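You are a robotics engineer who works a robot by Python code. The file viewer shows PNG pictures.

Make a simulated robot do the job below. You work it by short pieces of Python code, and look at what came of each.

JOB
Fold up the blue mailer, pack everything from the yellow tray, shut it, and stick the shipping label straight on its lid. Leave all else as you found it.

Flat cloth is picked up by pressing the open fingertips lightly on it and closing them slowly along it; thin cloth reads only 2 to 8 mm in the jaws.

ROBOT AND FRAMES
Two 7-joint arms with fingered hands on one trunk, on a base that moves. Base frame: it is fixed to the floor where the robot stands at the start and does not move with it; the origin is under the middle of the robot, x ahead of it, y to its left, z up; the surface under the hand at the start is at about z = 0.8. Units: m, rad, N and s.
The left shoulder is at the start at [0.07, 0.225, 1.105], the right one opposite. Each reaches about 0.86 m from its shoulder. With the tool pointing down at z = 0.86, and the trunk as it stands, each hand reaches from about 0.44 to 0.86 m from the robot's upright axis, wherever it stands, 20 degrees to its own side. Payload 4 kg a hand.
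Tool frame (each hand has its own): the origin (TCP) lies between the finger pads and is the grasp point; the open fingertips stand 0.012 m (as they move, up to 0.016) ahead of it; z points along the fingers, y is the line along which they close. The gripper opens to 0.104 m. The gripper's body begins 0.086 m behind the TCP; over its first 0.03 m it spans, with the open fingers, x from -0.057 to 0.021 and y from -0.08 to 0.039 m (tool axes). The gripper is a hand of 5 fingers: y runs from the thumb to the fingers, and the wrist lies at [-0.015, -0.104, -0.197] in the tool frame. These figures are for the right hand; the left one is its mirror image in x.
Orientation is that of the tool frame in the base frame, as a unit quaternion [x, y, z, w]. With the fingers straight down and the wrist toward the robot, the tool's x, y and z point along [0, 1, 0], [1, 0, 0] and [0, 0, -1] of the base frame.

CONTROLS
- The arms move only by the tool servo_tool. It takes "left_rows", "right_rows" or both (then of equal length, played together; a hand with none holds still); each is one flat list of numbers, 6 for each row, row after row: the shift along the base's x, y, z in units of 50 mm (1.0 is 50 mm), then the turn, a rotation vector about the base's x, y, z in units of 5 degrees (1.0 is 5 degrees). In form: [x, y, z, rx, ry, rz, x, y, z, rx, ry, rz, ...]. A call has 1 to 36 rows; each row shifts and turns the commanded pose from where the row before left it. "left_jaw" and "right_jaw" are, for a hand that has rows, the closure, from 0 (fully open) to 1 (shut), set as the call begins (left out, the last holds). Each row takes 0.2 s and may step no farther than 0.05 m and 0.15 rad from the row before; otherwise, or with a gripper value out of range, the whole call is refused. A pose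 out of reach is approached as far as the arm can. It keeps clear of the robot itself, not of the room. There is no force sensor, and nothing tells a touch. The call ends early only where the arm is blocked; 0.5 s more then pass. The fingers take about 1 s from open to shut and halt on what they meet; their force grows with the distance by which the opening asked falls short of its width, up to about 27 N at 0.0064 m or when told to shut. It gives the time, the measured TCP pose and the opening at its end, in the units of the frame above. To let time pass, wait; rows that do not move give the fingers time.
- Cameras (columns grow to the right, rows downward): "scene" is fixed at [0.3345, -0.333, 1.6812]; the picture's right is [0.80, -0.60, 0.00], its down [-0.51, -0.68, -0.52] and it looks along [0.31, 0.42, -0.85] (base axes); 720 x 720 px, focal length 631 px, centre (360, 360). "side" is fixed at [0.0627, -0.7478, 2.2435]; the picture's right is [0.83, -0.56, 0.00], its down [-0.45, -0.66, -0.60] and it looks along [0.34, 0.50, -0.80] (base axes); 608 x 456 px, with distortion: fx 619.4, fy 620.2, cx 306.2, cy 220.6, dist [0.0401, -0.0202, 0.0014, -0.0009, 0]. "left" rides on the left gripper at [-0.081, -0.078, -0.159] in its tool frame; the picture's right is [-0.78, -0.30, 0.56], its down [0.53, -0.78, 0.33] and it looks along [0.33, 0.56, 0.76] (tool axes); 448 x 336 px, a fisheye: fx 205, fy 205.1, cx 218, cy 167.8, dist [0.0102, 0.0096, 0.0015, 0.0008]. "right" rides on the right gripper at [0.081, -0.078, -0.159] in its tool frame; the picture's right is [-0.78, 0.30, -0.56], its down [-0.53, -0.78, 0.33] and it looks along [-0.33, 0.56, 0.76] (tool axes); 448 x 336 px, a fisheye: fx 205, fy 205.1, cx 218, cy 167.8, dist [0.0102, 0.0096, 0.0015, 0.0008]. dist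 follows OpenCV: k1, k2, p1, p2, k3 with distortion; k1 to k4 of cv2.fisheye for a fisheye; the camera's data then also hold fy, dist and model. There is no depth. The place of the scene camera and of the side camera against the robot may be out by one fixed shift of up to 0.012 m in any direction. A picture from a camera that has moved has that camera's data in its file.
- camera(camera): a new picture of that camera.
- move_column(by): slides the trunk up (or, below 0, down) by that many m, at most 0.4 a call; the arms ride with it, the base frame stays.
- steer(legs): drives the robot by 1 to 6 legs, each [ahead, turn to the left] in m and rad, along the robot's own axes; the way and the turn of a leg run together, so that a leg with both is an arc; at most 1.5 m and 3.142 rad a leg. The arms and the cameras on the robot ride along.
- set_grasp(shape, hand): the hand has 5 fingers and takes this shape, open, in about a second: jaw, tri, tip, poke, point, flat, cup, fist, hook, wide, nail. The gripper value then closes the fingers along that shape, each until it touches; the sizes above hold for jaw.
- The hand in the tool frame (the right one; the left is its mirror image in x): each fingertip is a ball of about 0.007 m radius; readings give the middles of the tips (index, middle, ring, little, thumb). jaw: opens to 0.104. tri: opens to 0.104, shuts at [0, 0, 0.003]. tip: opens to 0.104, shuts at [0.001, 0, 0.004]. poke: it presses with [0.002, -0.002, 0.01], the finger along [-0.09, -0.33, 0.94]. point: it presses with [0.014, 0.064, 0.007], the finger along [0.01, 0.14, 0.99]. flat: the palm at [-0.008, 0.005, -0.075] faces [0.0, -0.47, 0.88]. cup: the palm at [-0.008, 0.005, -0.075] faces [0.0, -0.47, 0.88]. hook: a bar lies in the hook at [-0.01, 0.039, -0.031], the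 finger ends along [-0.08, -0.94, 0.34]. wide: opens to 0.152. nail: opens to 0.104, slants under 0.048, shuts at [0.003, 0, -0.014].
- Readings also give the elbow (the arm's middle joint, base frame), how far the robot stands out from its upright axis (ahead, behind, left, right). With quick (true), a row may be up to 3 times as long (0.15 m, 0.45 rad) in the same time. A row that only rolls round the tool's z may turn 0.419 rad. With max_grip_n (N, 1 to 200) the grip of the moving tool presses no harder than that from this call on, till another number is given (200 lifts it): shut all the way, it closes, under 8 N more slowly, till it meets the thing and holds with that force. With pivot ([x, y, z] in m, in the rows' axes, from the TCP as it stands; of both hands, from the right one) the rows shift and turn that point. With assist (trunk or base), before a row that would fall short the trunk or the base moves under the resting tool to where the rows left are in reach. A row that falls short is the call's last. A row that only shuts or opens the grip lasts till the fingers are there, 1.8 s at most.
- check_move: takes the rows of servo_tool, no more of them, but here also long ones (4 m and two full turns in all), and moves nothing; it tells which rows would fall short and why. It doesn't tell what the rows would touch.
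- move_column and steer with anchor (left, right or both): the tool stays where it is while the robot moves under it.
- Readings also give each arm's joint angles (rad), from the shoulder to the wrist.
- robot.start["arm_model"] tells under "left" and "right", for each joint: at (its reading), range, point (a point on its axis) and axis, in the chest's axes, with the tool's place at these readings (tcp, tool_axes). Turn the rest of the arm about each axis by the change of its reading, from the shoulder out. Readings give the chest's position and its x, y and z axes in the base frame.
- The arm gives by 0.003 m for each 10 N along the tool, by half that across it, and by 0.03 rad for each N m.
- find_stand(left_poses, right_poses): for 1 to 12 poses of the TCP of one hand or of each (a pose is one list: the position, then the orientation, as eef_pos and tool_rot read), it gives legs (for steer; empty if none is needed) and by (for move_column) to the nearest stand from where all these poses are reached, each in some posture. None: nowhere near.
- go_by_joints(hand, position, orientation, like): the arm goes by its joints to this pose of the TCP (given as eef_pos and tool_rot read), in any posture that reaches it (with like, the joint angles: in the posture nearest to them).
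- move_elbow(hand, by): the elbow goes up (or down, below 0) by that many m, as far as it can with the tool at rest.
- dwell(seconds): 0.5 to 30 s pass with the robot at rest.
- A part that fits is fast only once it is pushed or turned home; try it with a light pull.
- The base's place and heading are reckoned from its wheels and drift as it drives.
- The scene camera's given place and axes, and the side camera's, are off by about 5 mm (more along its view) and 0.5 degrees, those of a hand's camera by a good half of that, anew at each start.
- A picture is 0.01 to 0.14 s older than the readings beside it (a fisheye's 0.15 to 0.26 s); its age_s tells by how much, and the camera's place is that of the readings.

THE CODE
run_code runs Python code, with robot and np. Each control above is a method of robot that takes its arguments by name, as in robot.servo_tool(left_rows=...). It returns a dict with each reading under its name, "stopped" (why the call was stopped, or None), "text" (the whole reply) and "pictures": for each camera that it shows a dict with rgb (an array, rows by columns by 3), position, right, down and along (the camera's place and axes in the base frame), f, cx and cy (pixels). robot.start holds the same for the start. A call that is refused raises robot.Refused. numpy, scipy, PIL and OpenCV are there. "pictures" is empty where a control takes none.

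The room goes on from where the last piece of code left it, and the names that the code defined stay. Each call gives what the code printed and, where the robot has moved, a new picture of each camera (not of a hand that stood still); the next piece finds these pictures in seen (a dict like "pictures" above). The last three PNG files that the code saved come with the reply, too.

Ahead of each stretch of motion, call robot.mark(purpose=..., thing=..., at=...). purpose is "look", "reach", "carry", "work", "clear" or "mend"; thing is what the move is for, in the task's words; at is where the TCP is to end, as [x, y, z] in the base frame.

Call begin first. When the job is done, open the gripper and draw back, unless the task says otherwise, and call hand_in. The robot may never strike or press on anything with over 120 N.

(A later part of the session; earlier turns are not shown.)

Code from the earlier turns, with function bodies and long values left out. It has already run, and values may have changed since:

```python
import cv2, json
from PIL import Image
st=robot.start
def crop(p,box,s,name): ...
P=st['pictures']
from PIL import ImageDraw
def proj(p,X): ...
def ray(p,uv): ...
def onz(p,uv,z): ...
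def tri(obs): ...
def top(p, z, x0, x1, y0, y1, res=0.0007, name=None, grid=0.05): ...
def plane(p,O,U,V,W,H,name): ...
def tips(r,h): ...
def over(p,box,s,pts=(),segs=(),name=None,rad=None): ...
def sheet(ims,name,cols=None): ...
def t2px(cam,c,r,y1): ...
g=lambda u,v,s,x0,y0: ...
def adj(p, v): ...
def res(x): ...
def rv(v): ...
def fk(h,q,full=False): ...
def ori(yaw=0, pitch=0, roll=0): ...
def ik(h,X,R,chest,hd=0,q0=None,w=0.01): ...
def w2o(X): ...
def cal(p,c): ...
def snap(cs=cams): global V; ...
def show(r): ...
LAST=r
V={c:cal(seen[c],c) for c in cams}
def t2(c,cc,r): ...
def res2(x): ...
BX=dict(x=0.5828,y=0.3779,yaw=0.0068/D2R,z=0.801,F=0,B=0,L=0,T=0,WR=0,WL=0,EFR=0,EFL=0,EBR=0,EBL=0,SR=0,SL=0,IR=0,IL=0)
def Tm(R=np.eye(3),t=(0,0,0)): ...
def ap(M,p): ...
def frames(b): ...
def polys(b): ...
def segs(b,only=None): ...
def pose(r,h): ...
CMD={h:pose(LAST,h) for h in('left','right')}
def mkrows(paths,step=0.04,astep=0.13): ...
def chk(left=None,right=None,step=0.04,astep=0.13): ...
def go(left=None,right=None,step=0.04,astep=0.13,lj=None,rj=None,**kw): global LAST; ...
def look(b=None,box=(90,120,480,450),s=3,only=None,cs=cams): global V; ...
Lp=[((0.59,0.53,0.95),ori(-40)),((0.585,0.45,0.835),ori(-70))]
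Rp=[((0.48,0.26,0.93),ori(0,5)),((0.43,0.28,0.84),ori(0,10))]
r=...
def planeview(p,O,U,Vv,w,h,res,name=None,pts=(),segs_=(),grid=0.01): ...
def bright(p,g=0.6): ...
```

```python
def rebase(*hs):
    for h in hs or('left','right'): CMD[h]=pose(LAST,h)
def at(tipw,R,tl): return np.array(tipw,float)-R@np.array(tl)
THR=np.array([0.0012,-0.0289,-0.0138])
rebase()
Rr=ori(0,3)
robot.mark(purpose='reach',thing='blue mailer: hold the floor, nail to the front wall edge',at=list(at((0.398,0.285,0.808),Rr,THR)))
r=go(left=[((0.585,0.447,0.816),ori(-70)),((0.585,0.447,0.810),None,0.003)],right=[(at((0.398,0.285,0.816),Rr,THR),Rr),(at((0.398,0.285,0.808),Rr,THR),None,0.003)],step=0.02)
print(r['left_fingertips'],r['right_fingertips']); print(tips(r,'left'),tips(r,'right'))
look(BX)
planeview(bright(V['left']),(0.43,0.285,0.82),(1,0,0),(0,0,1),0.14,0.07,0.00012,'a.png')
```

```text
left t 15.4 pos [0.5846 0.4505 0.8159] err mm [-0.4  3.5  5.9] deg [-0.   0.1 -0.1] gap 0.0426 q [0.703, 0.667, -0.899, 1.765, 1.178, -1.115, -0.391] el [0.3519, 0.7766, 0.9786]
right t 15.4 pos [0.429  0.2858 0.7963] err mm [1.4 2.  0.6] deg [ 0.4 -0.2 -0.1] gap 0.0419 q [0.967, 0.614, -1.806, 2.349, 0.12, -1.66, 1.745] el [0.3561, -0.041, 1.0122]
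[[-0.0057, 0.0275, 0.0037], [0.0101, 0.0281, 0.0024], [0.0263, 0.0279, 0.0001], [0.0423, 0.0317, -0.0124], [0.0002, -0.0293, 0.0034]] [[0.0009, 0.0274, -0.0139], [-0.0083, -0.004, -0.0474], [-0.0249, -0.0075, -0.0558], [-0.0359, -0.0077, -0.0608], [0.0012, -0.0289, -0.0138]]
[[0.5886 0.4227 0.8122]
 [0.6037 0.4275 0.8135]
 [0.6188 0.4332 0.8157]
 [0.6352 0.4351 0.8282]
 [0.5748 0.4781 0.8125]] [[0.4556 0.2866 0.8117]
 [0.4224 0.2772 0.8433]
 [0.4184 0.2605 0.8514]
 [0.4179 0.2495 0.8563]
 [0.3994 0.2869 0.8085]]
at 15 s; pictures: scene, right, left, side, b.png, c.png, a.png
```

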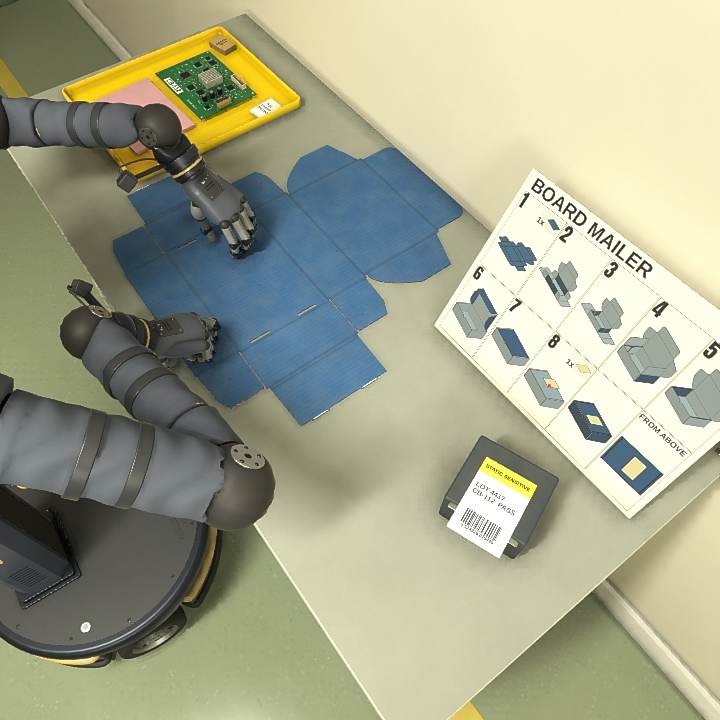

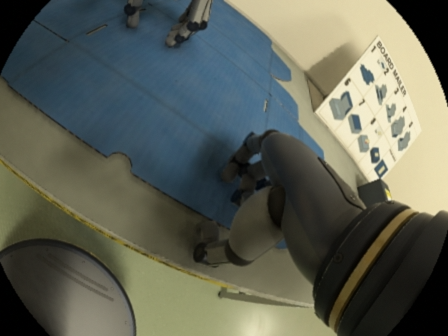

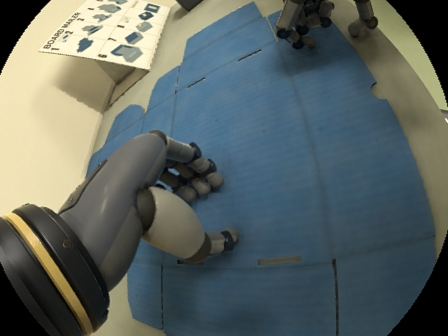

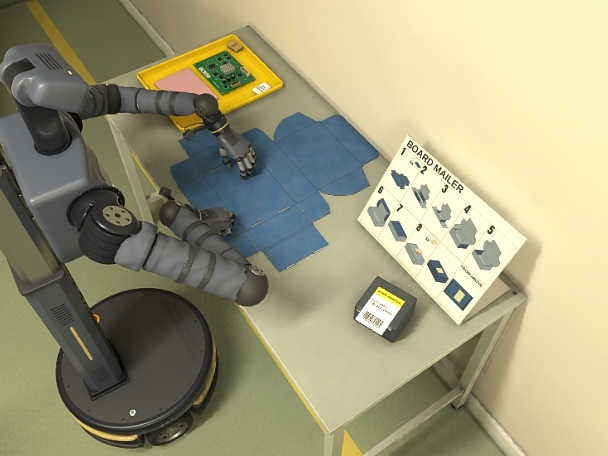

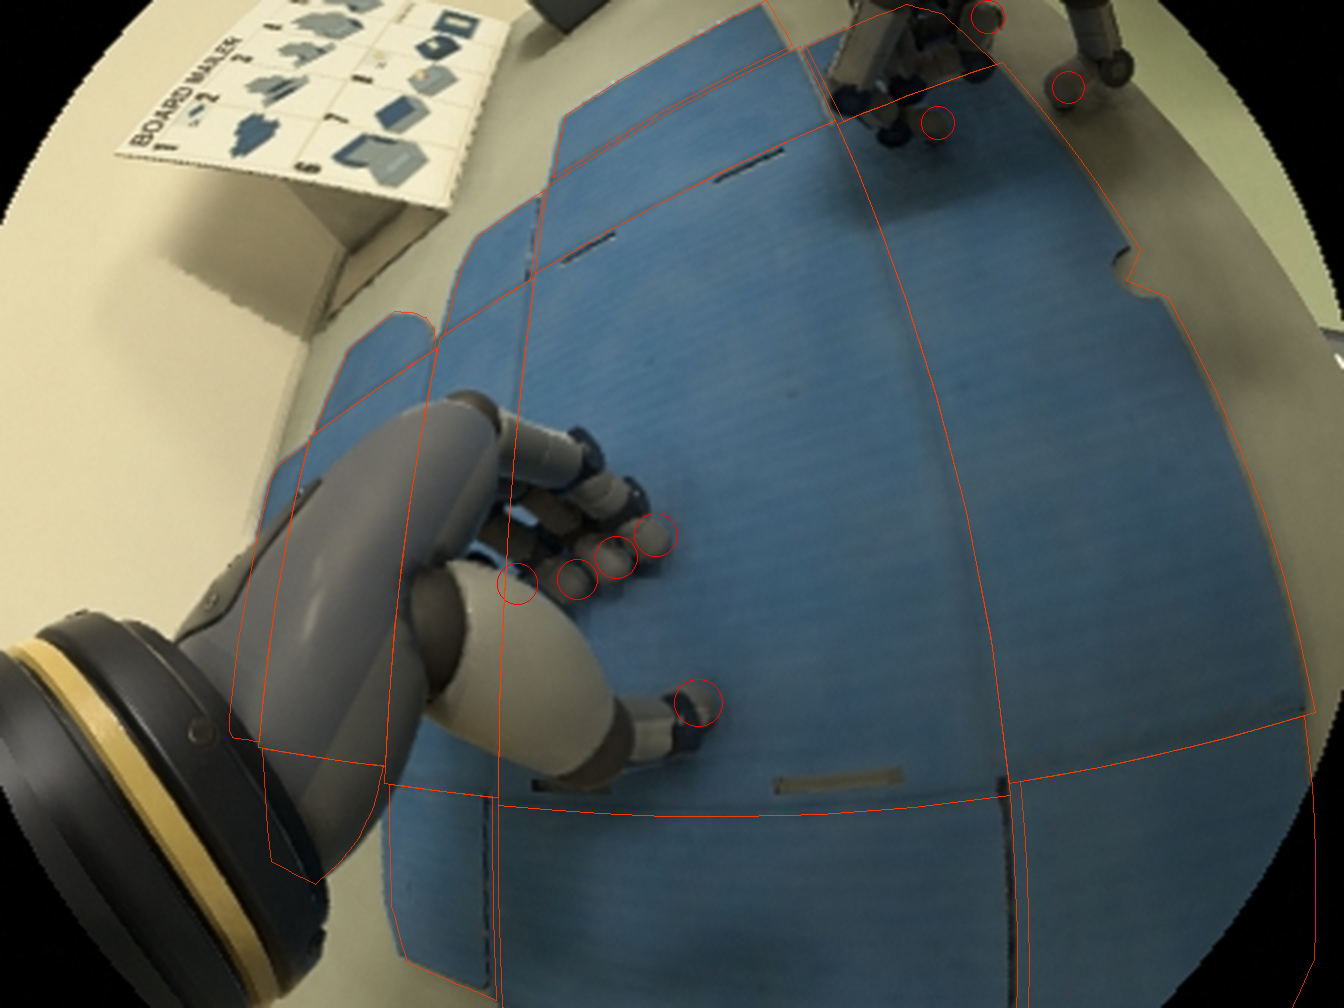

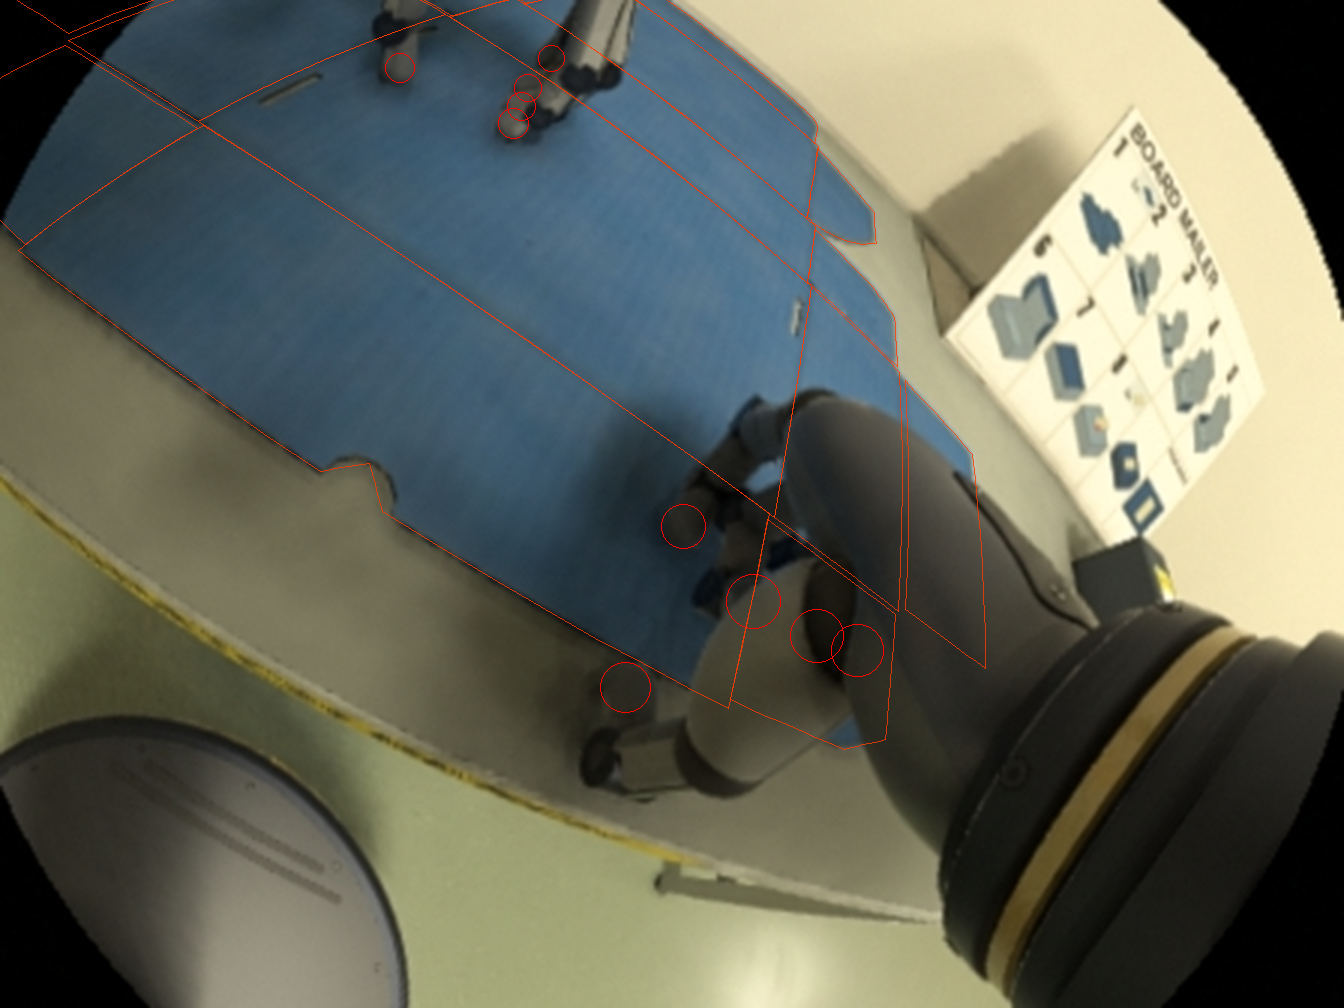

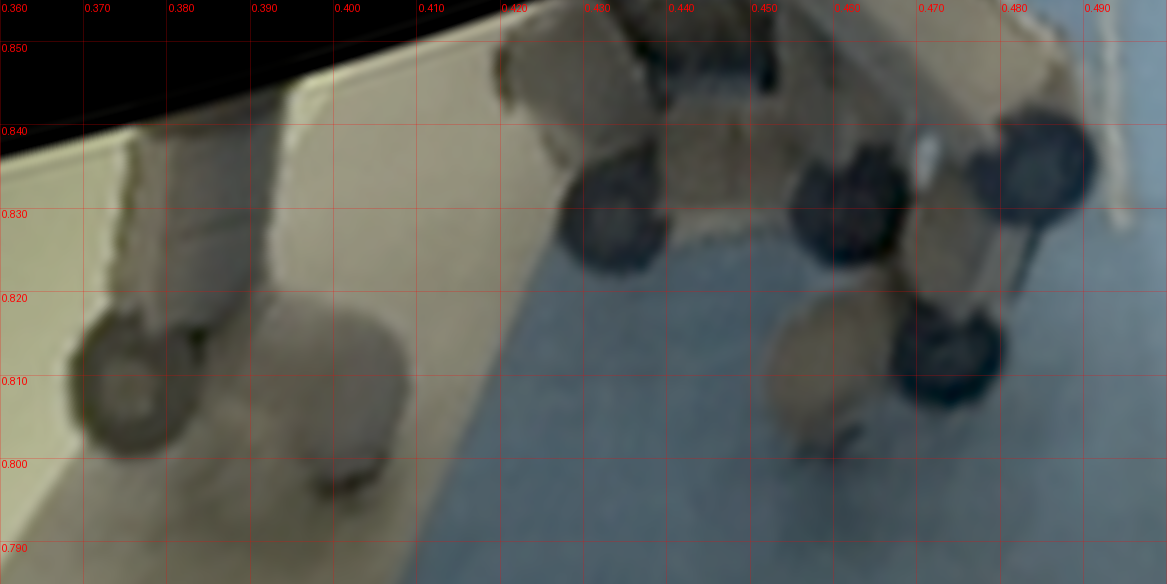

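```python
r=robot.camera(camera='left'); print(r['text'])
print(CMD['left'][0],CMD['right'][0])
for h in('left','right'):
    ch=np.array(r['chest position']); C=np.array(r['chest axes']).T
    x,R=fk(h,r[h+'_joint angles']); print(h,C@x+ch)
print(robot.check_move(left_rows=[0,0,0,0,0,0],right_rows=[0,0,0,0,0,0])['text'])
```

```text
taken
[0.585 0.447 0.81 ] [0.4276 0.2838 0.7957]
Traceback (most recent call last):
  File "code17", line 5, in <module>
    ch=np.array(r['chest position']); C=np.array(r['chest axes']).T
                ~^^^^^^^^^^^^^^^^^^
KeyError: 'chest position'
at 15 s; pictures: none, as the robot has not moved
```

```python
print(r.keys()); p=r['pictures']['left']; print(p['position'],seen['left']['position'])
r=LAST
for h in('left','right'):
    ch=np.array(r['chest position']); C=np.array(r['chest axes']).T
    x,R=fk(h,r[h+'_joint angles']); print(h,C@x+ch,r[h+'_eef_pos'])
print(robot.check_move(left_rows=[0,0,0,0,0,0],right_rows=[0,0,0,0,0,0])['text'])
print(LAST['text'])
X,R=pose(LAST,'left'); print(X+R@np.array([-0.081,-0.078,-0.159]))
X,R=pose(st,'left'); print(R.T@(st['pictures']['left']['position']-X))
```

```text
dict_keys(['stopped', 'text', 'taken', 'pictures'])
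[0.484  0.4966 0.9726] [0.484  0.4966 0.9726]
left [0.5866 0.4513 0.8144] [0.5846, 0.4505, 0.8159]
right [0.4295 0.2853 0.7946] [0.429, 0.2858, 0.7963]
every row is in reach
left fingertips at the last pose, as now bent (base frame): [[0.588, 0.422, 0.807], [0.604, 0.427, 0.808], [0.619, 0.432, 0.811], [0.636, 0.435, 0.823], [0.575, 0.477, 0.808]]
right fingertips at the last pose, as now bent (base frame): [[0.456, 0.284, 0.809], [0.422, 0.274, 0.841], [0.419, 0.258, 0.849], [0.417, 0.247, 0.855], [0.399, 0.284, 0.806]]
time_s: 15.4
left_eef_pos: [0.5846, 0.4505, 0.8159]
left_tool_rot: [0.985, 0.173, -0.001, 0.0]
left_finger_gap: 0.0426
left_shape: jaw
left_fingertips: [[-0.0057, 0.0275, 0.0037], [0.0101, 0.0281, 0.0024], [0.0263, 0.0279, 0.0001], [0.0423, 0.0317, -0.0124], [0.0002, -0.0293, 0.0034]]
left_joint angles: [0.703, 0.667, -0.899, 1.765, 1.178, -1.115, -0.391]
left_elbow: [0.3519, 0.7766, 0.9786]
right_eef_pos: [0.429, 0.2858, 0.7963]
right_tool_rot: [0.707, 0.706, 0.022, 0.017]
right_finger_gap: 0.0419
right_shape: nail
right_fingertips: [[0.0009, 0.0274, -0.0139], [-0.0083, -0.004, -0.0474], [-0.0249, -0.0075, -0.0558], [-0.0359, -0.0077, -0.0608], [0.0012, -0.0289, -0.0138]]
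right_joint angles: [0.967, 0.614, -1.806, 2.349, 0.12, -1.66, 1.745]
right_elbow: [0.3561, -0.041, 1.0122]
left joints allow a turn about the tool's z of: [2.793, -2.094]
right joints allow a turn about the tool's z of: [1.047, -1.571]
trunk travel left (down, up): [-0.67, 0.27]
robot x, y, heading: [0.0775, 0.3749, -0.05]
stands out: [0.57, 0.27, 0.497, 0.469]
chest position: [0.0801, 0.3762, 1.1738]
chest axes: [[0.9988, -0.0497, 0.0009], [0.0497, 0.9988, 0.0001], [-0.0009, -0.0001, 1.0]]
[0.4822 0.4963 0.9751]
[-0.0807 -0.0776 -0.1578]
at 15 s; pictures: scene, side
```

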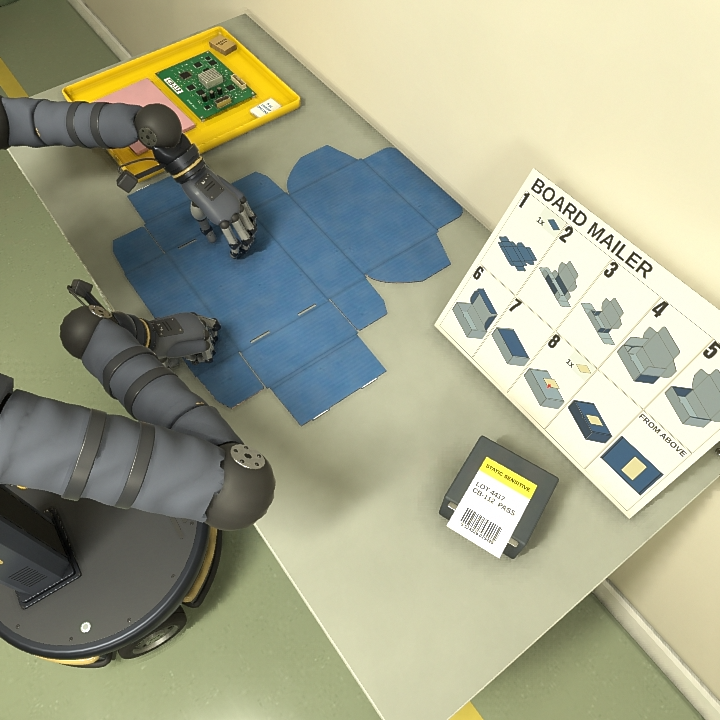

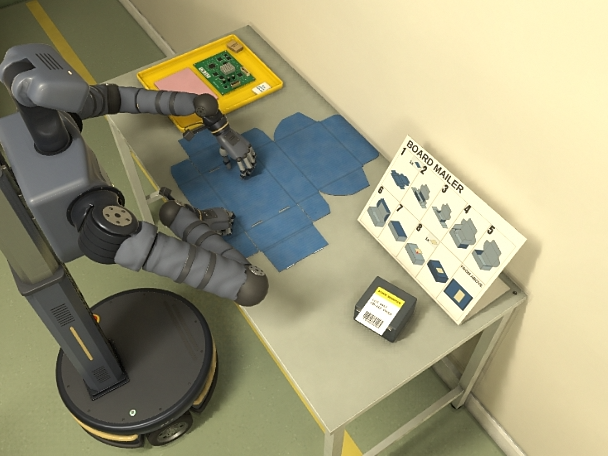

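```python
import re
def sync(*hs):
    hs=hs or('left','right')
    t=robot.check_move(**{h+'_rows':[0,0,0,0,0,0] for h in hs})['text']
    for h in hs:
        T=np.array(json.loads(re.search(h+r' fingertips at the last pose[^:]*: (\[\[.*?\]\])',t).group(1)))
        R=CMD[h][1]; X=(T-np.array(LAST[h+'_fingertips'])@R.T).mean(0); print('sync',h,np.round((X-CMD[h][0])*1e3,1)); CMD[h]=(X,R)
sync()
robot.mark(purpose='work',thing='front wall of the blue mailer: nail under its edge',at=list(at((0.409,0.285,0.806),Rr,THR)))
r=go(right=[(at((0.409,0.285,0.806),Rr,THR),Rr,0.003)])
print(r['right_fingertips'],tips(r,'right'))
look(BX)
planeview(bright(V['left']),(0.43,0.285,0.82),(1,0,0),(0,0,1),0.14,0.07,0.00012,'a.png')
crop(bright(V['right']),(150,170,260,280),8,'c.png')
```

```text
sync left [-0.2  2.7  0.8]
sync right [ 1.2 -1.  -1.8]
right t 16.7 pos [0.4357 0.2847 0.7939] err mm [-2.9  0.9  0.2] deg [ 0.1 -0.2  0.1] gap 0.0419 q [0.976, 0.613, -1.792, 2.328, 0.141, -1.642, 1.73] el [0.3593, -0.0354, 1.0122]
[[0.0016, 0.0279, -0.0147], [-0.0083, -0.004, -0.0474], [-0.0249, -0.0075, -0.0558], [-0.0359, -0.0077, -0.0608], [0.0017, -0.0298, -0.0151]] [[0.4627 0.2863 0.8101]
 [0.4291 0.2763 0.841 ]
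 [0.4252 0.2597 0.8492]
 [0.4247 0.2487 0.8541]
 [0.4051 0.2863 0.8073]]
at 17 s; pictures: scene, right, side, b.png, a.png, c.png
```

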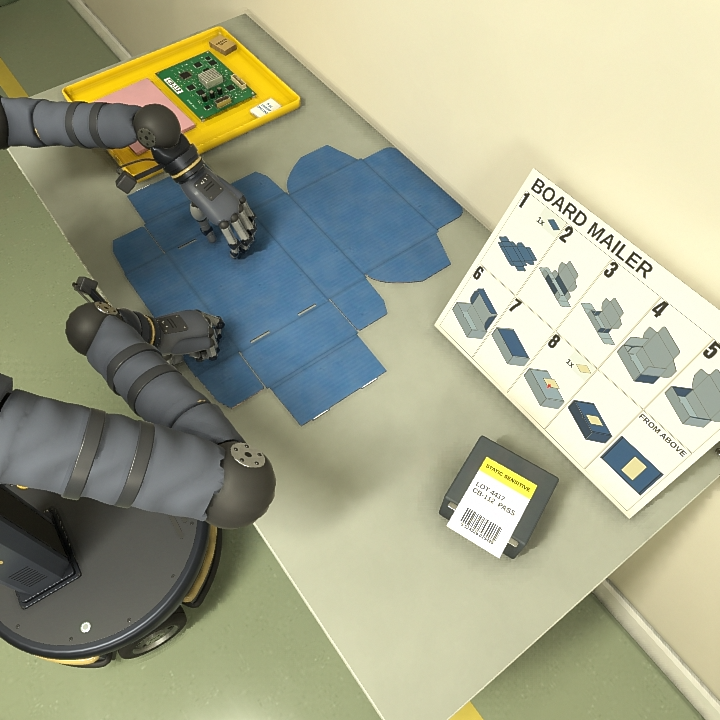

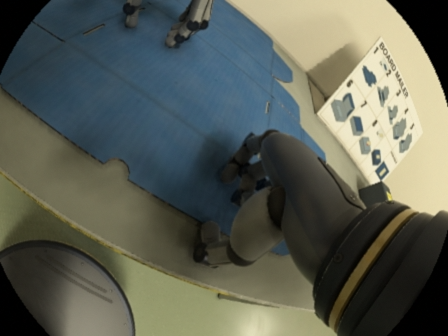

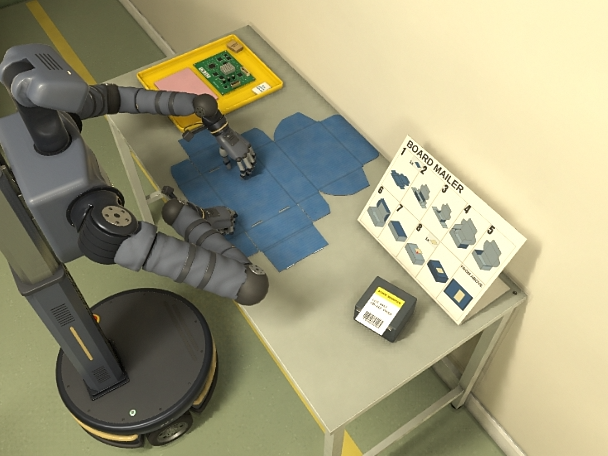

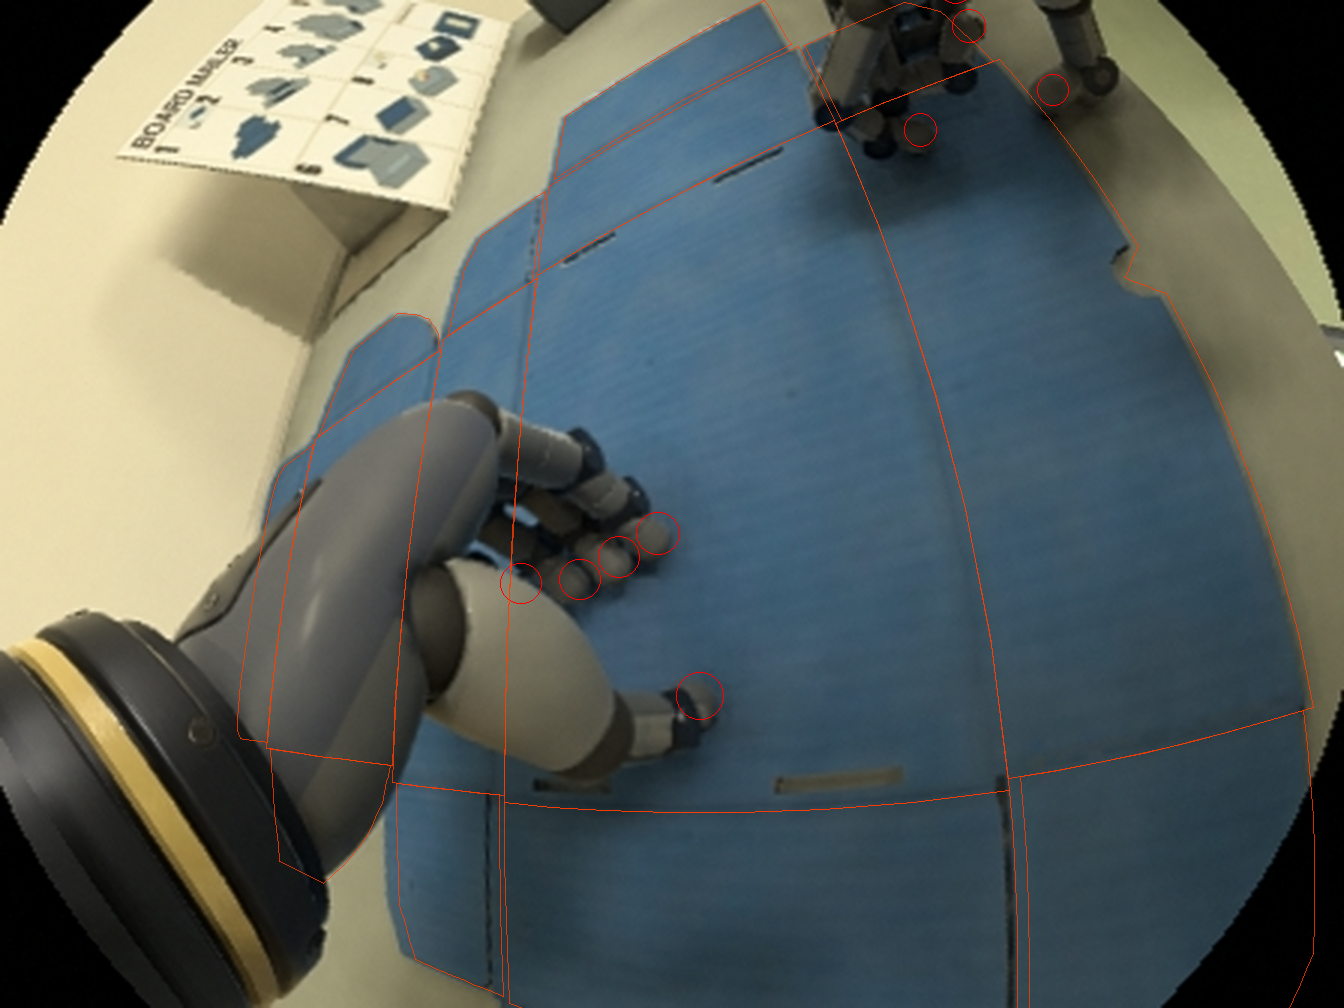

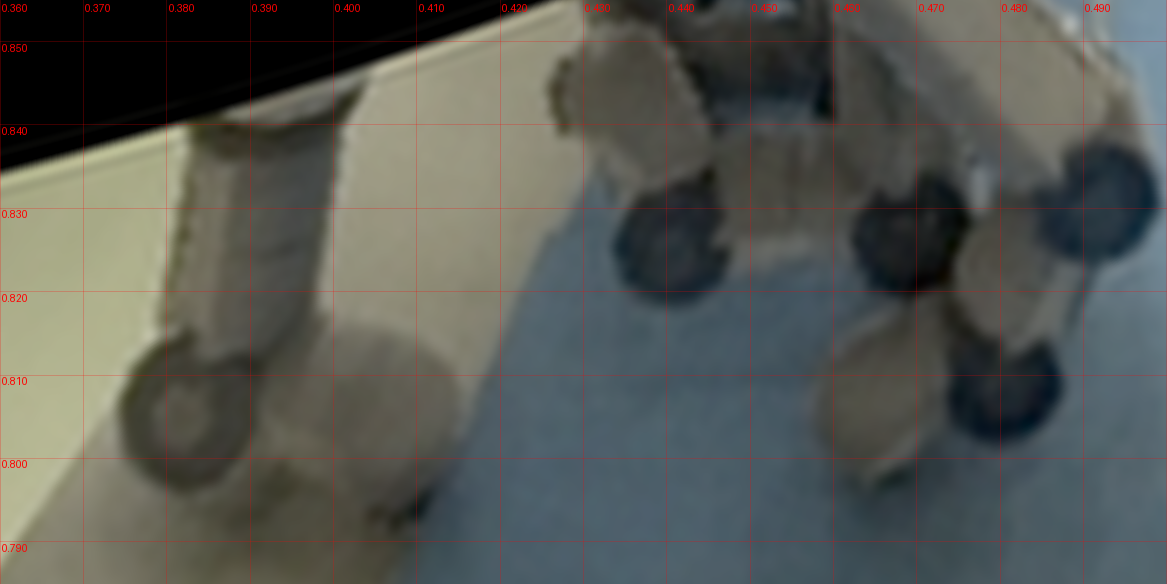

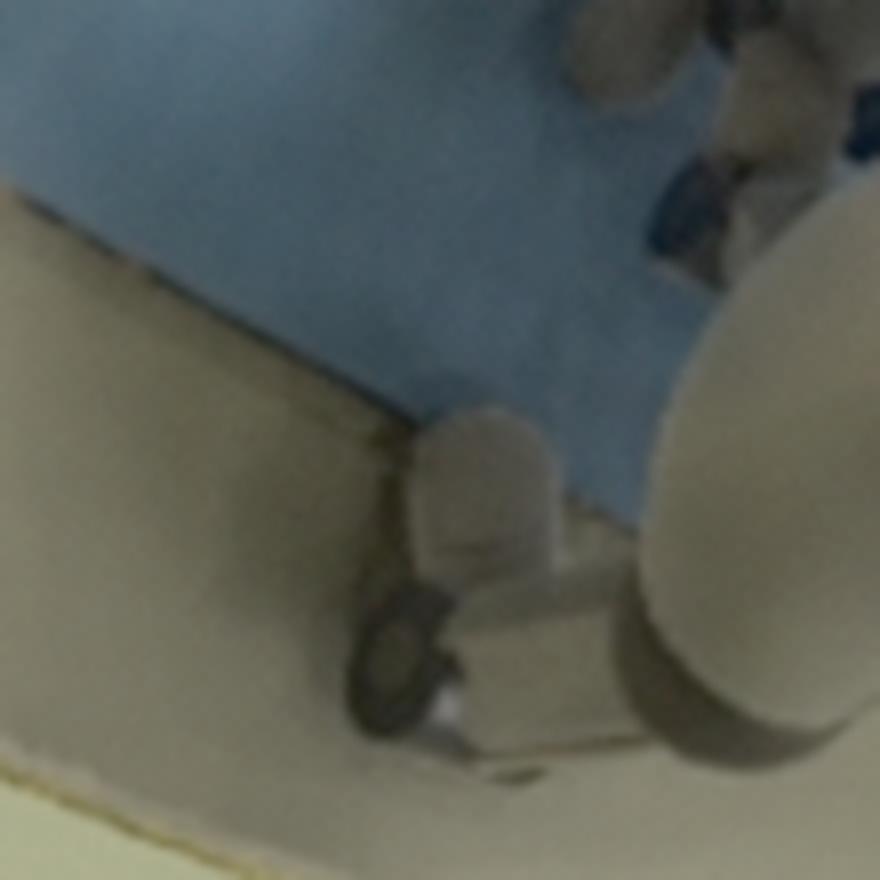

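```python
robot.mark(purpose='work',thing='front wall of the blue mailer: lift its edge',at=list(at((0.412,0.285,0.826),ori(0,6),THR)))
r=go(right=[(at((0.4095,0.285,0.814),Rr,THR),Rr,0.003),(at((0.412,0.285,0.826),ori(0,6),THR),ori(0,6),0.005)])
print(r['right_fingertips'],tips(r,'right'))
look(BX)
planeview(bright(V['left']),(0.43,0.285,0.82),(1,0,0),(0,0,1),0.14,0.07,0.00012,'a.png')
```

```text
right t 18.4 pos [0.4401 0.2851 0.8163] err mm [-2.1  1.3  1. ] deg [0.2 0.2 0.1] gap 0.0415 q [1.009, 0.613, -1.787, 2.374, 0.129, -1.689, 1.735] el [0.3664, -0.039, 1.0197]
[[0.0021, 0.0283, -0.0141], [-0.0083, -0.004, -0.0474], [-0.0249, -0.0075, -0.0558], [-0.0369, -0.0082, -0.062], [0.0008, -0.0281, -0.0158]] [[0.4668 0.2872 0.8332]
 [0.4314 0.2766 0.863 ]
 [0.4271 0.26   0.871 ]
 [0.4258 0.2479 0.877 ]
 [0.4106 0.2858 0.8292]]
at 18 s; pictures: scene, right, side, b.png, c.png, a.png
```

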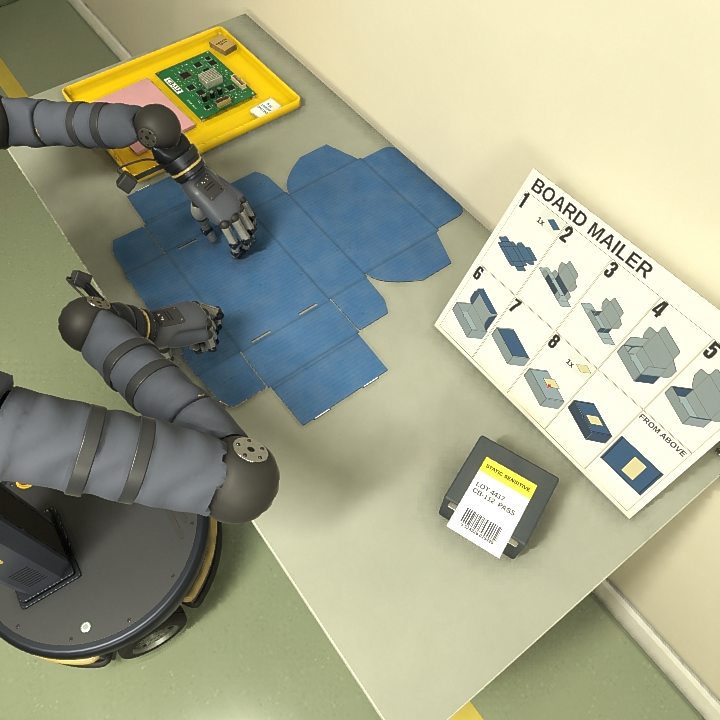

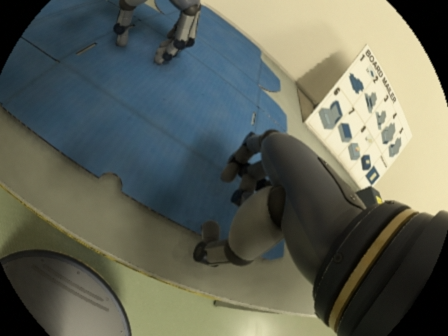

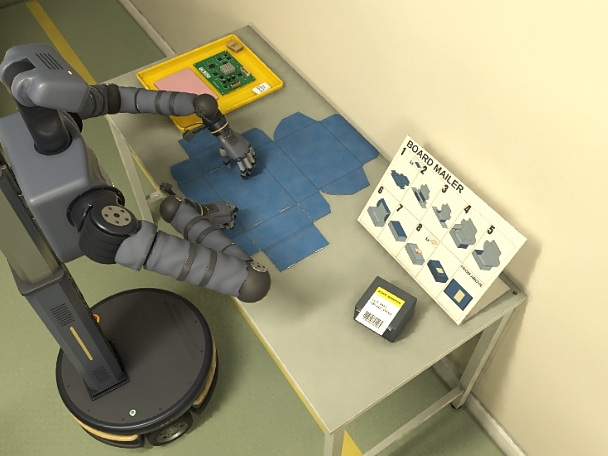

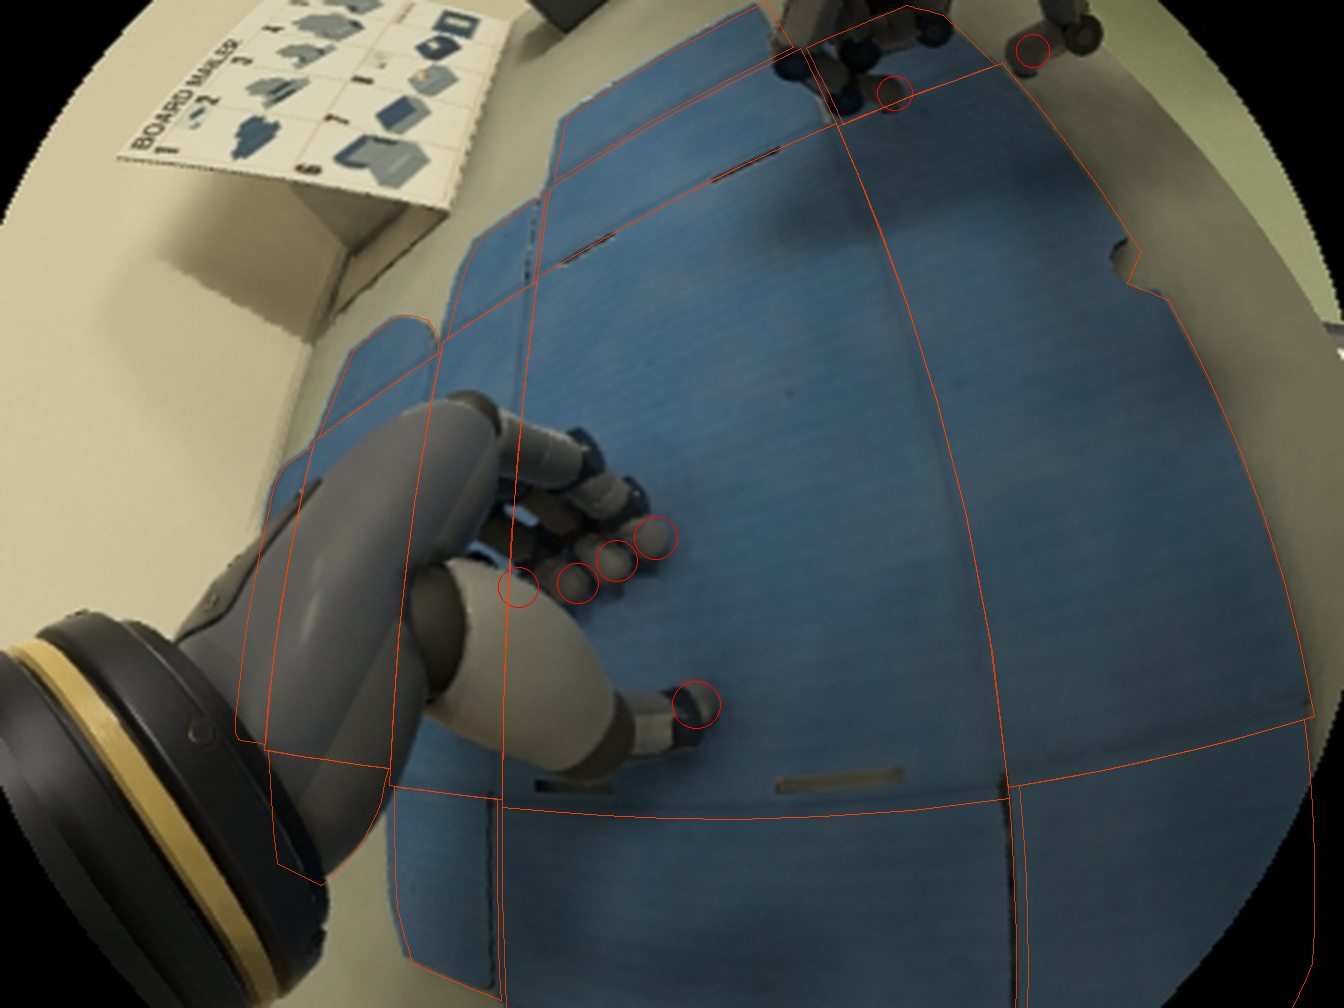

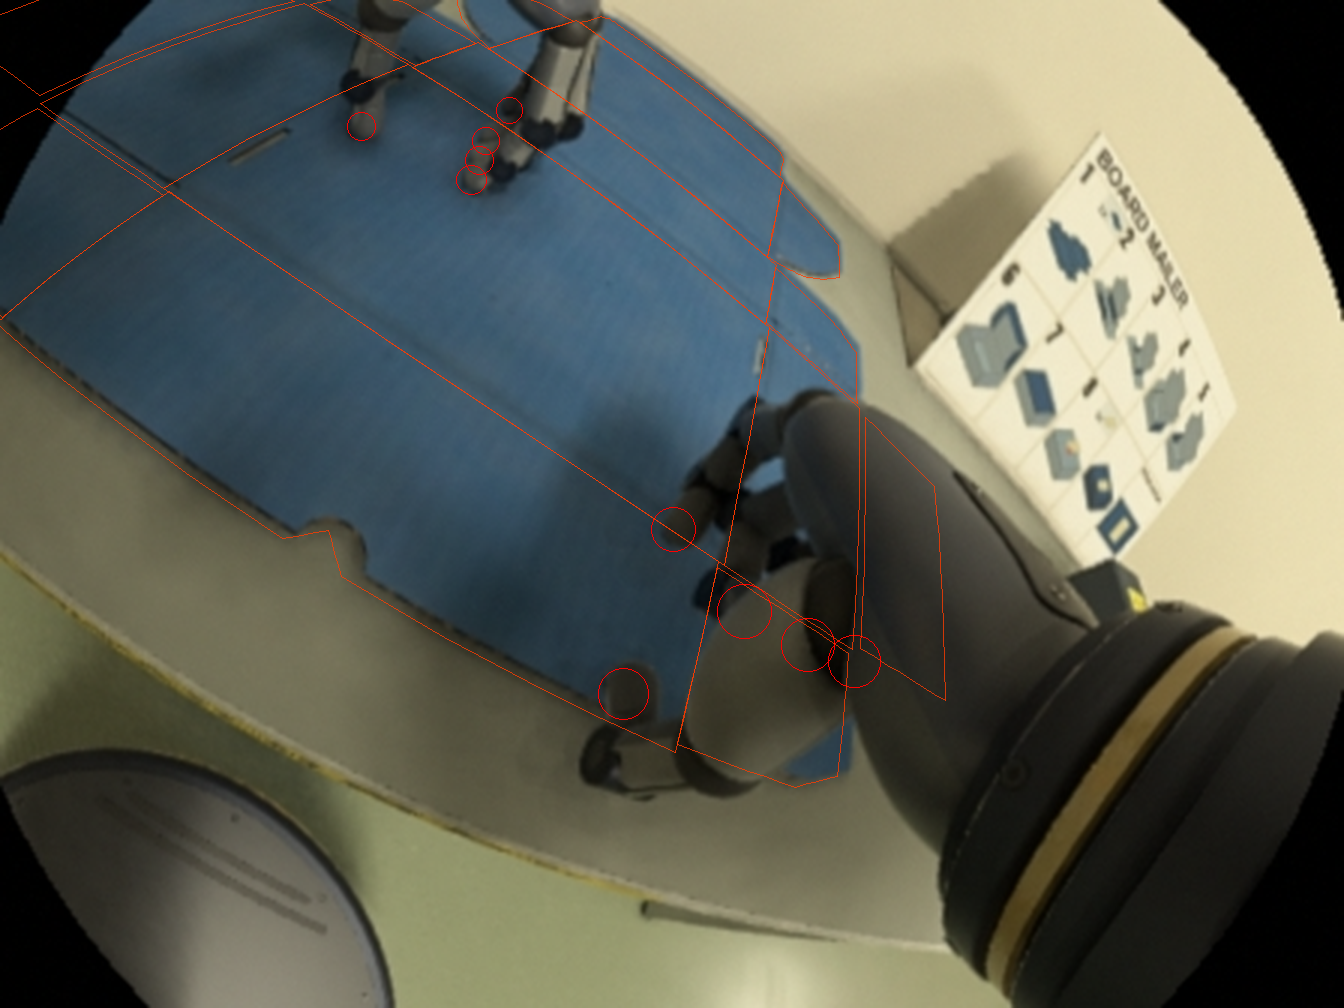

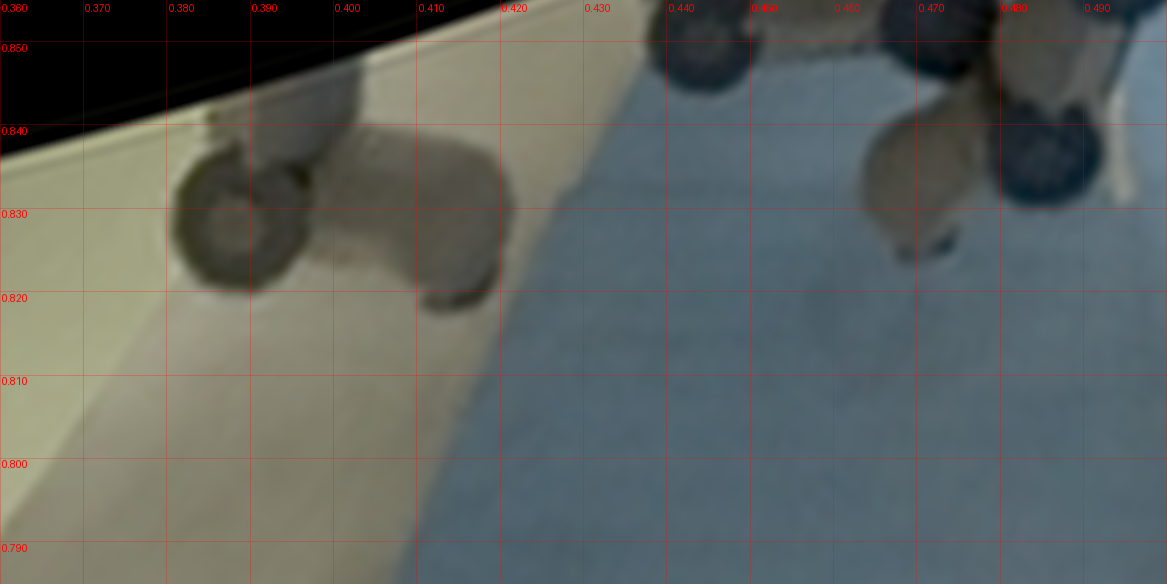

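```python
a=P['scene']['rgb'].astype(int); b=V['scene']['rgb'].astype(int)
d=np.clip(128+(b-a)*2,0,255).astype(np.uint8)
crop(d,(100,130,480,440),3.2,'a.png')
crop(V['left'],(250,0,448,130),7,'b.png')
```

```text
at 18 s; pictures: a.png, b.png
```

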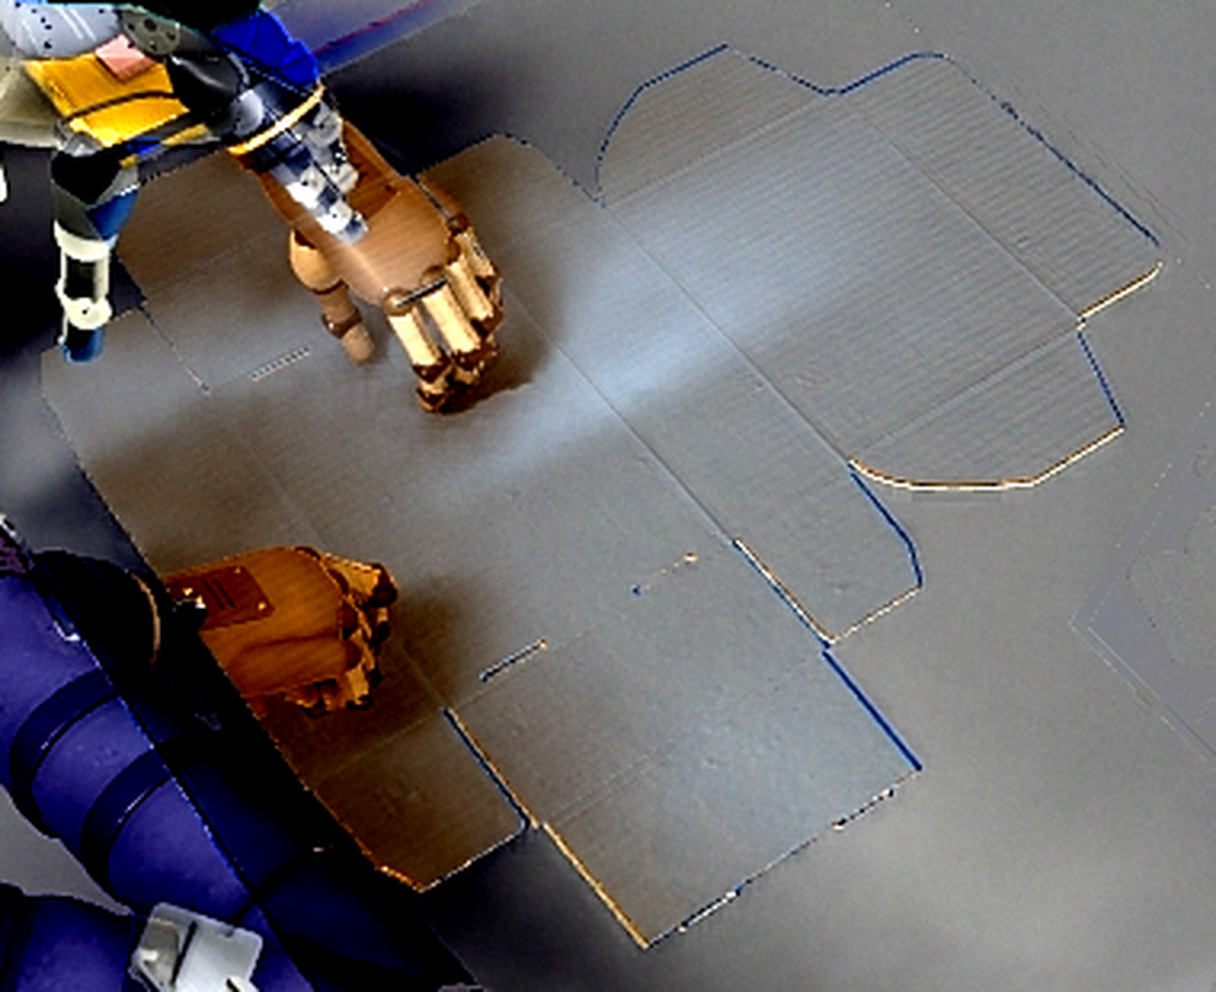

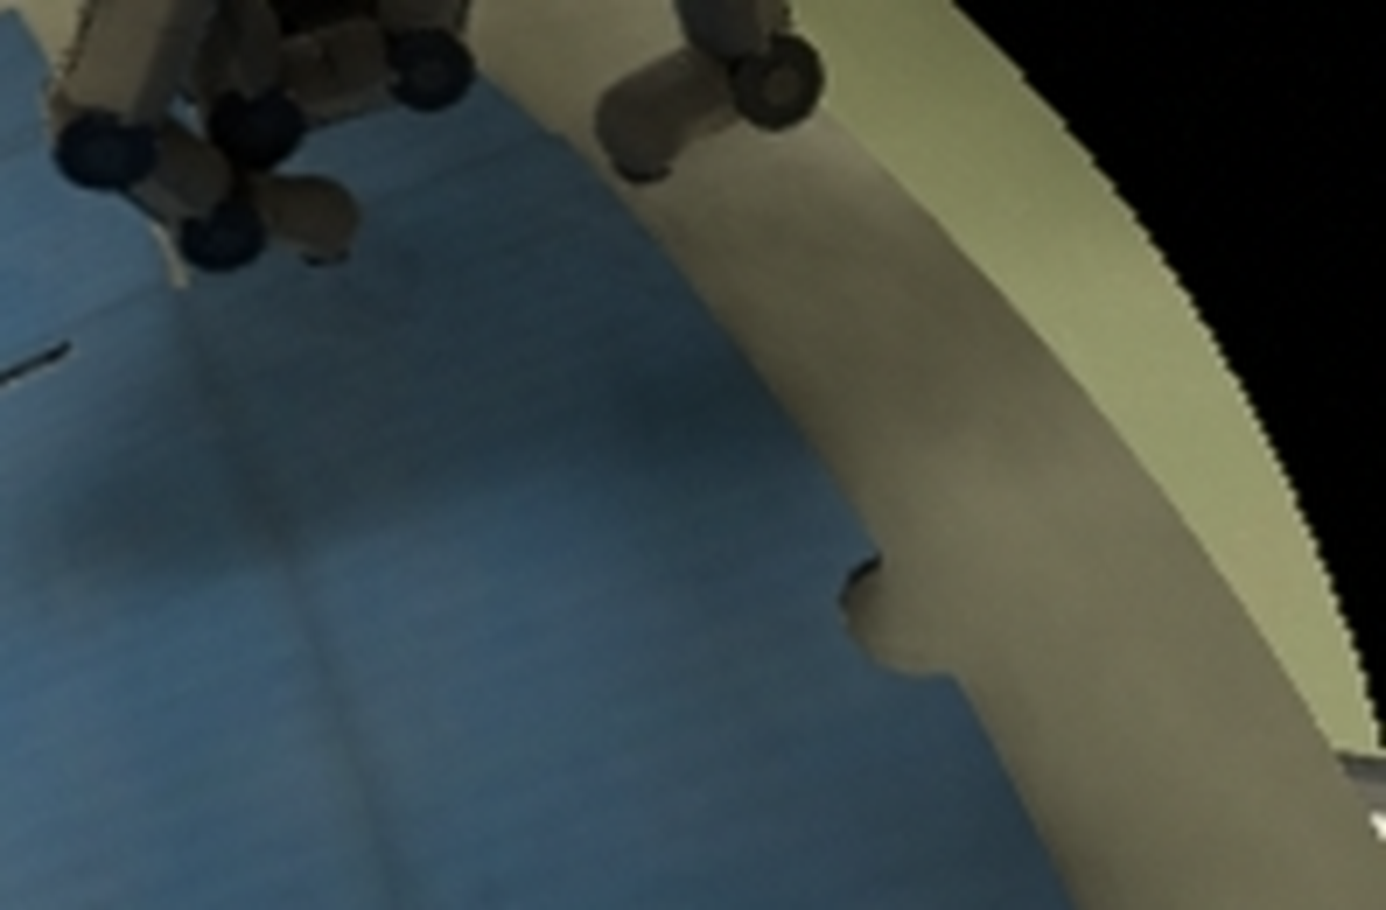

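```python
print(seen.keys())
a=seen['left']['rgb'].astype(int); b=V['left']['rgb'].astype(int)
d=np.clip(128+(b-a)*3,0,255).astype(np.uint8)
crop(d,(0,0,448,336),3,'a.png')
crop(bright(V['right']),(0,90,230,260),6,'b.png')
```

```text
dict_keys(['scene', 'right', 'left', 'side'])
at 18 s; pictures: a.png, b.png
```

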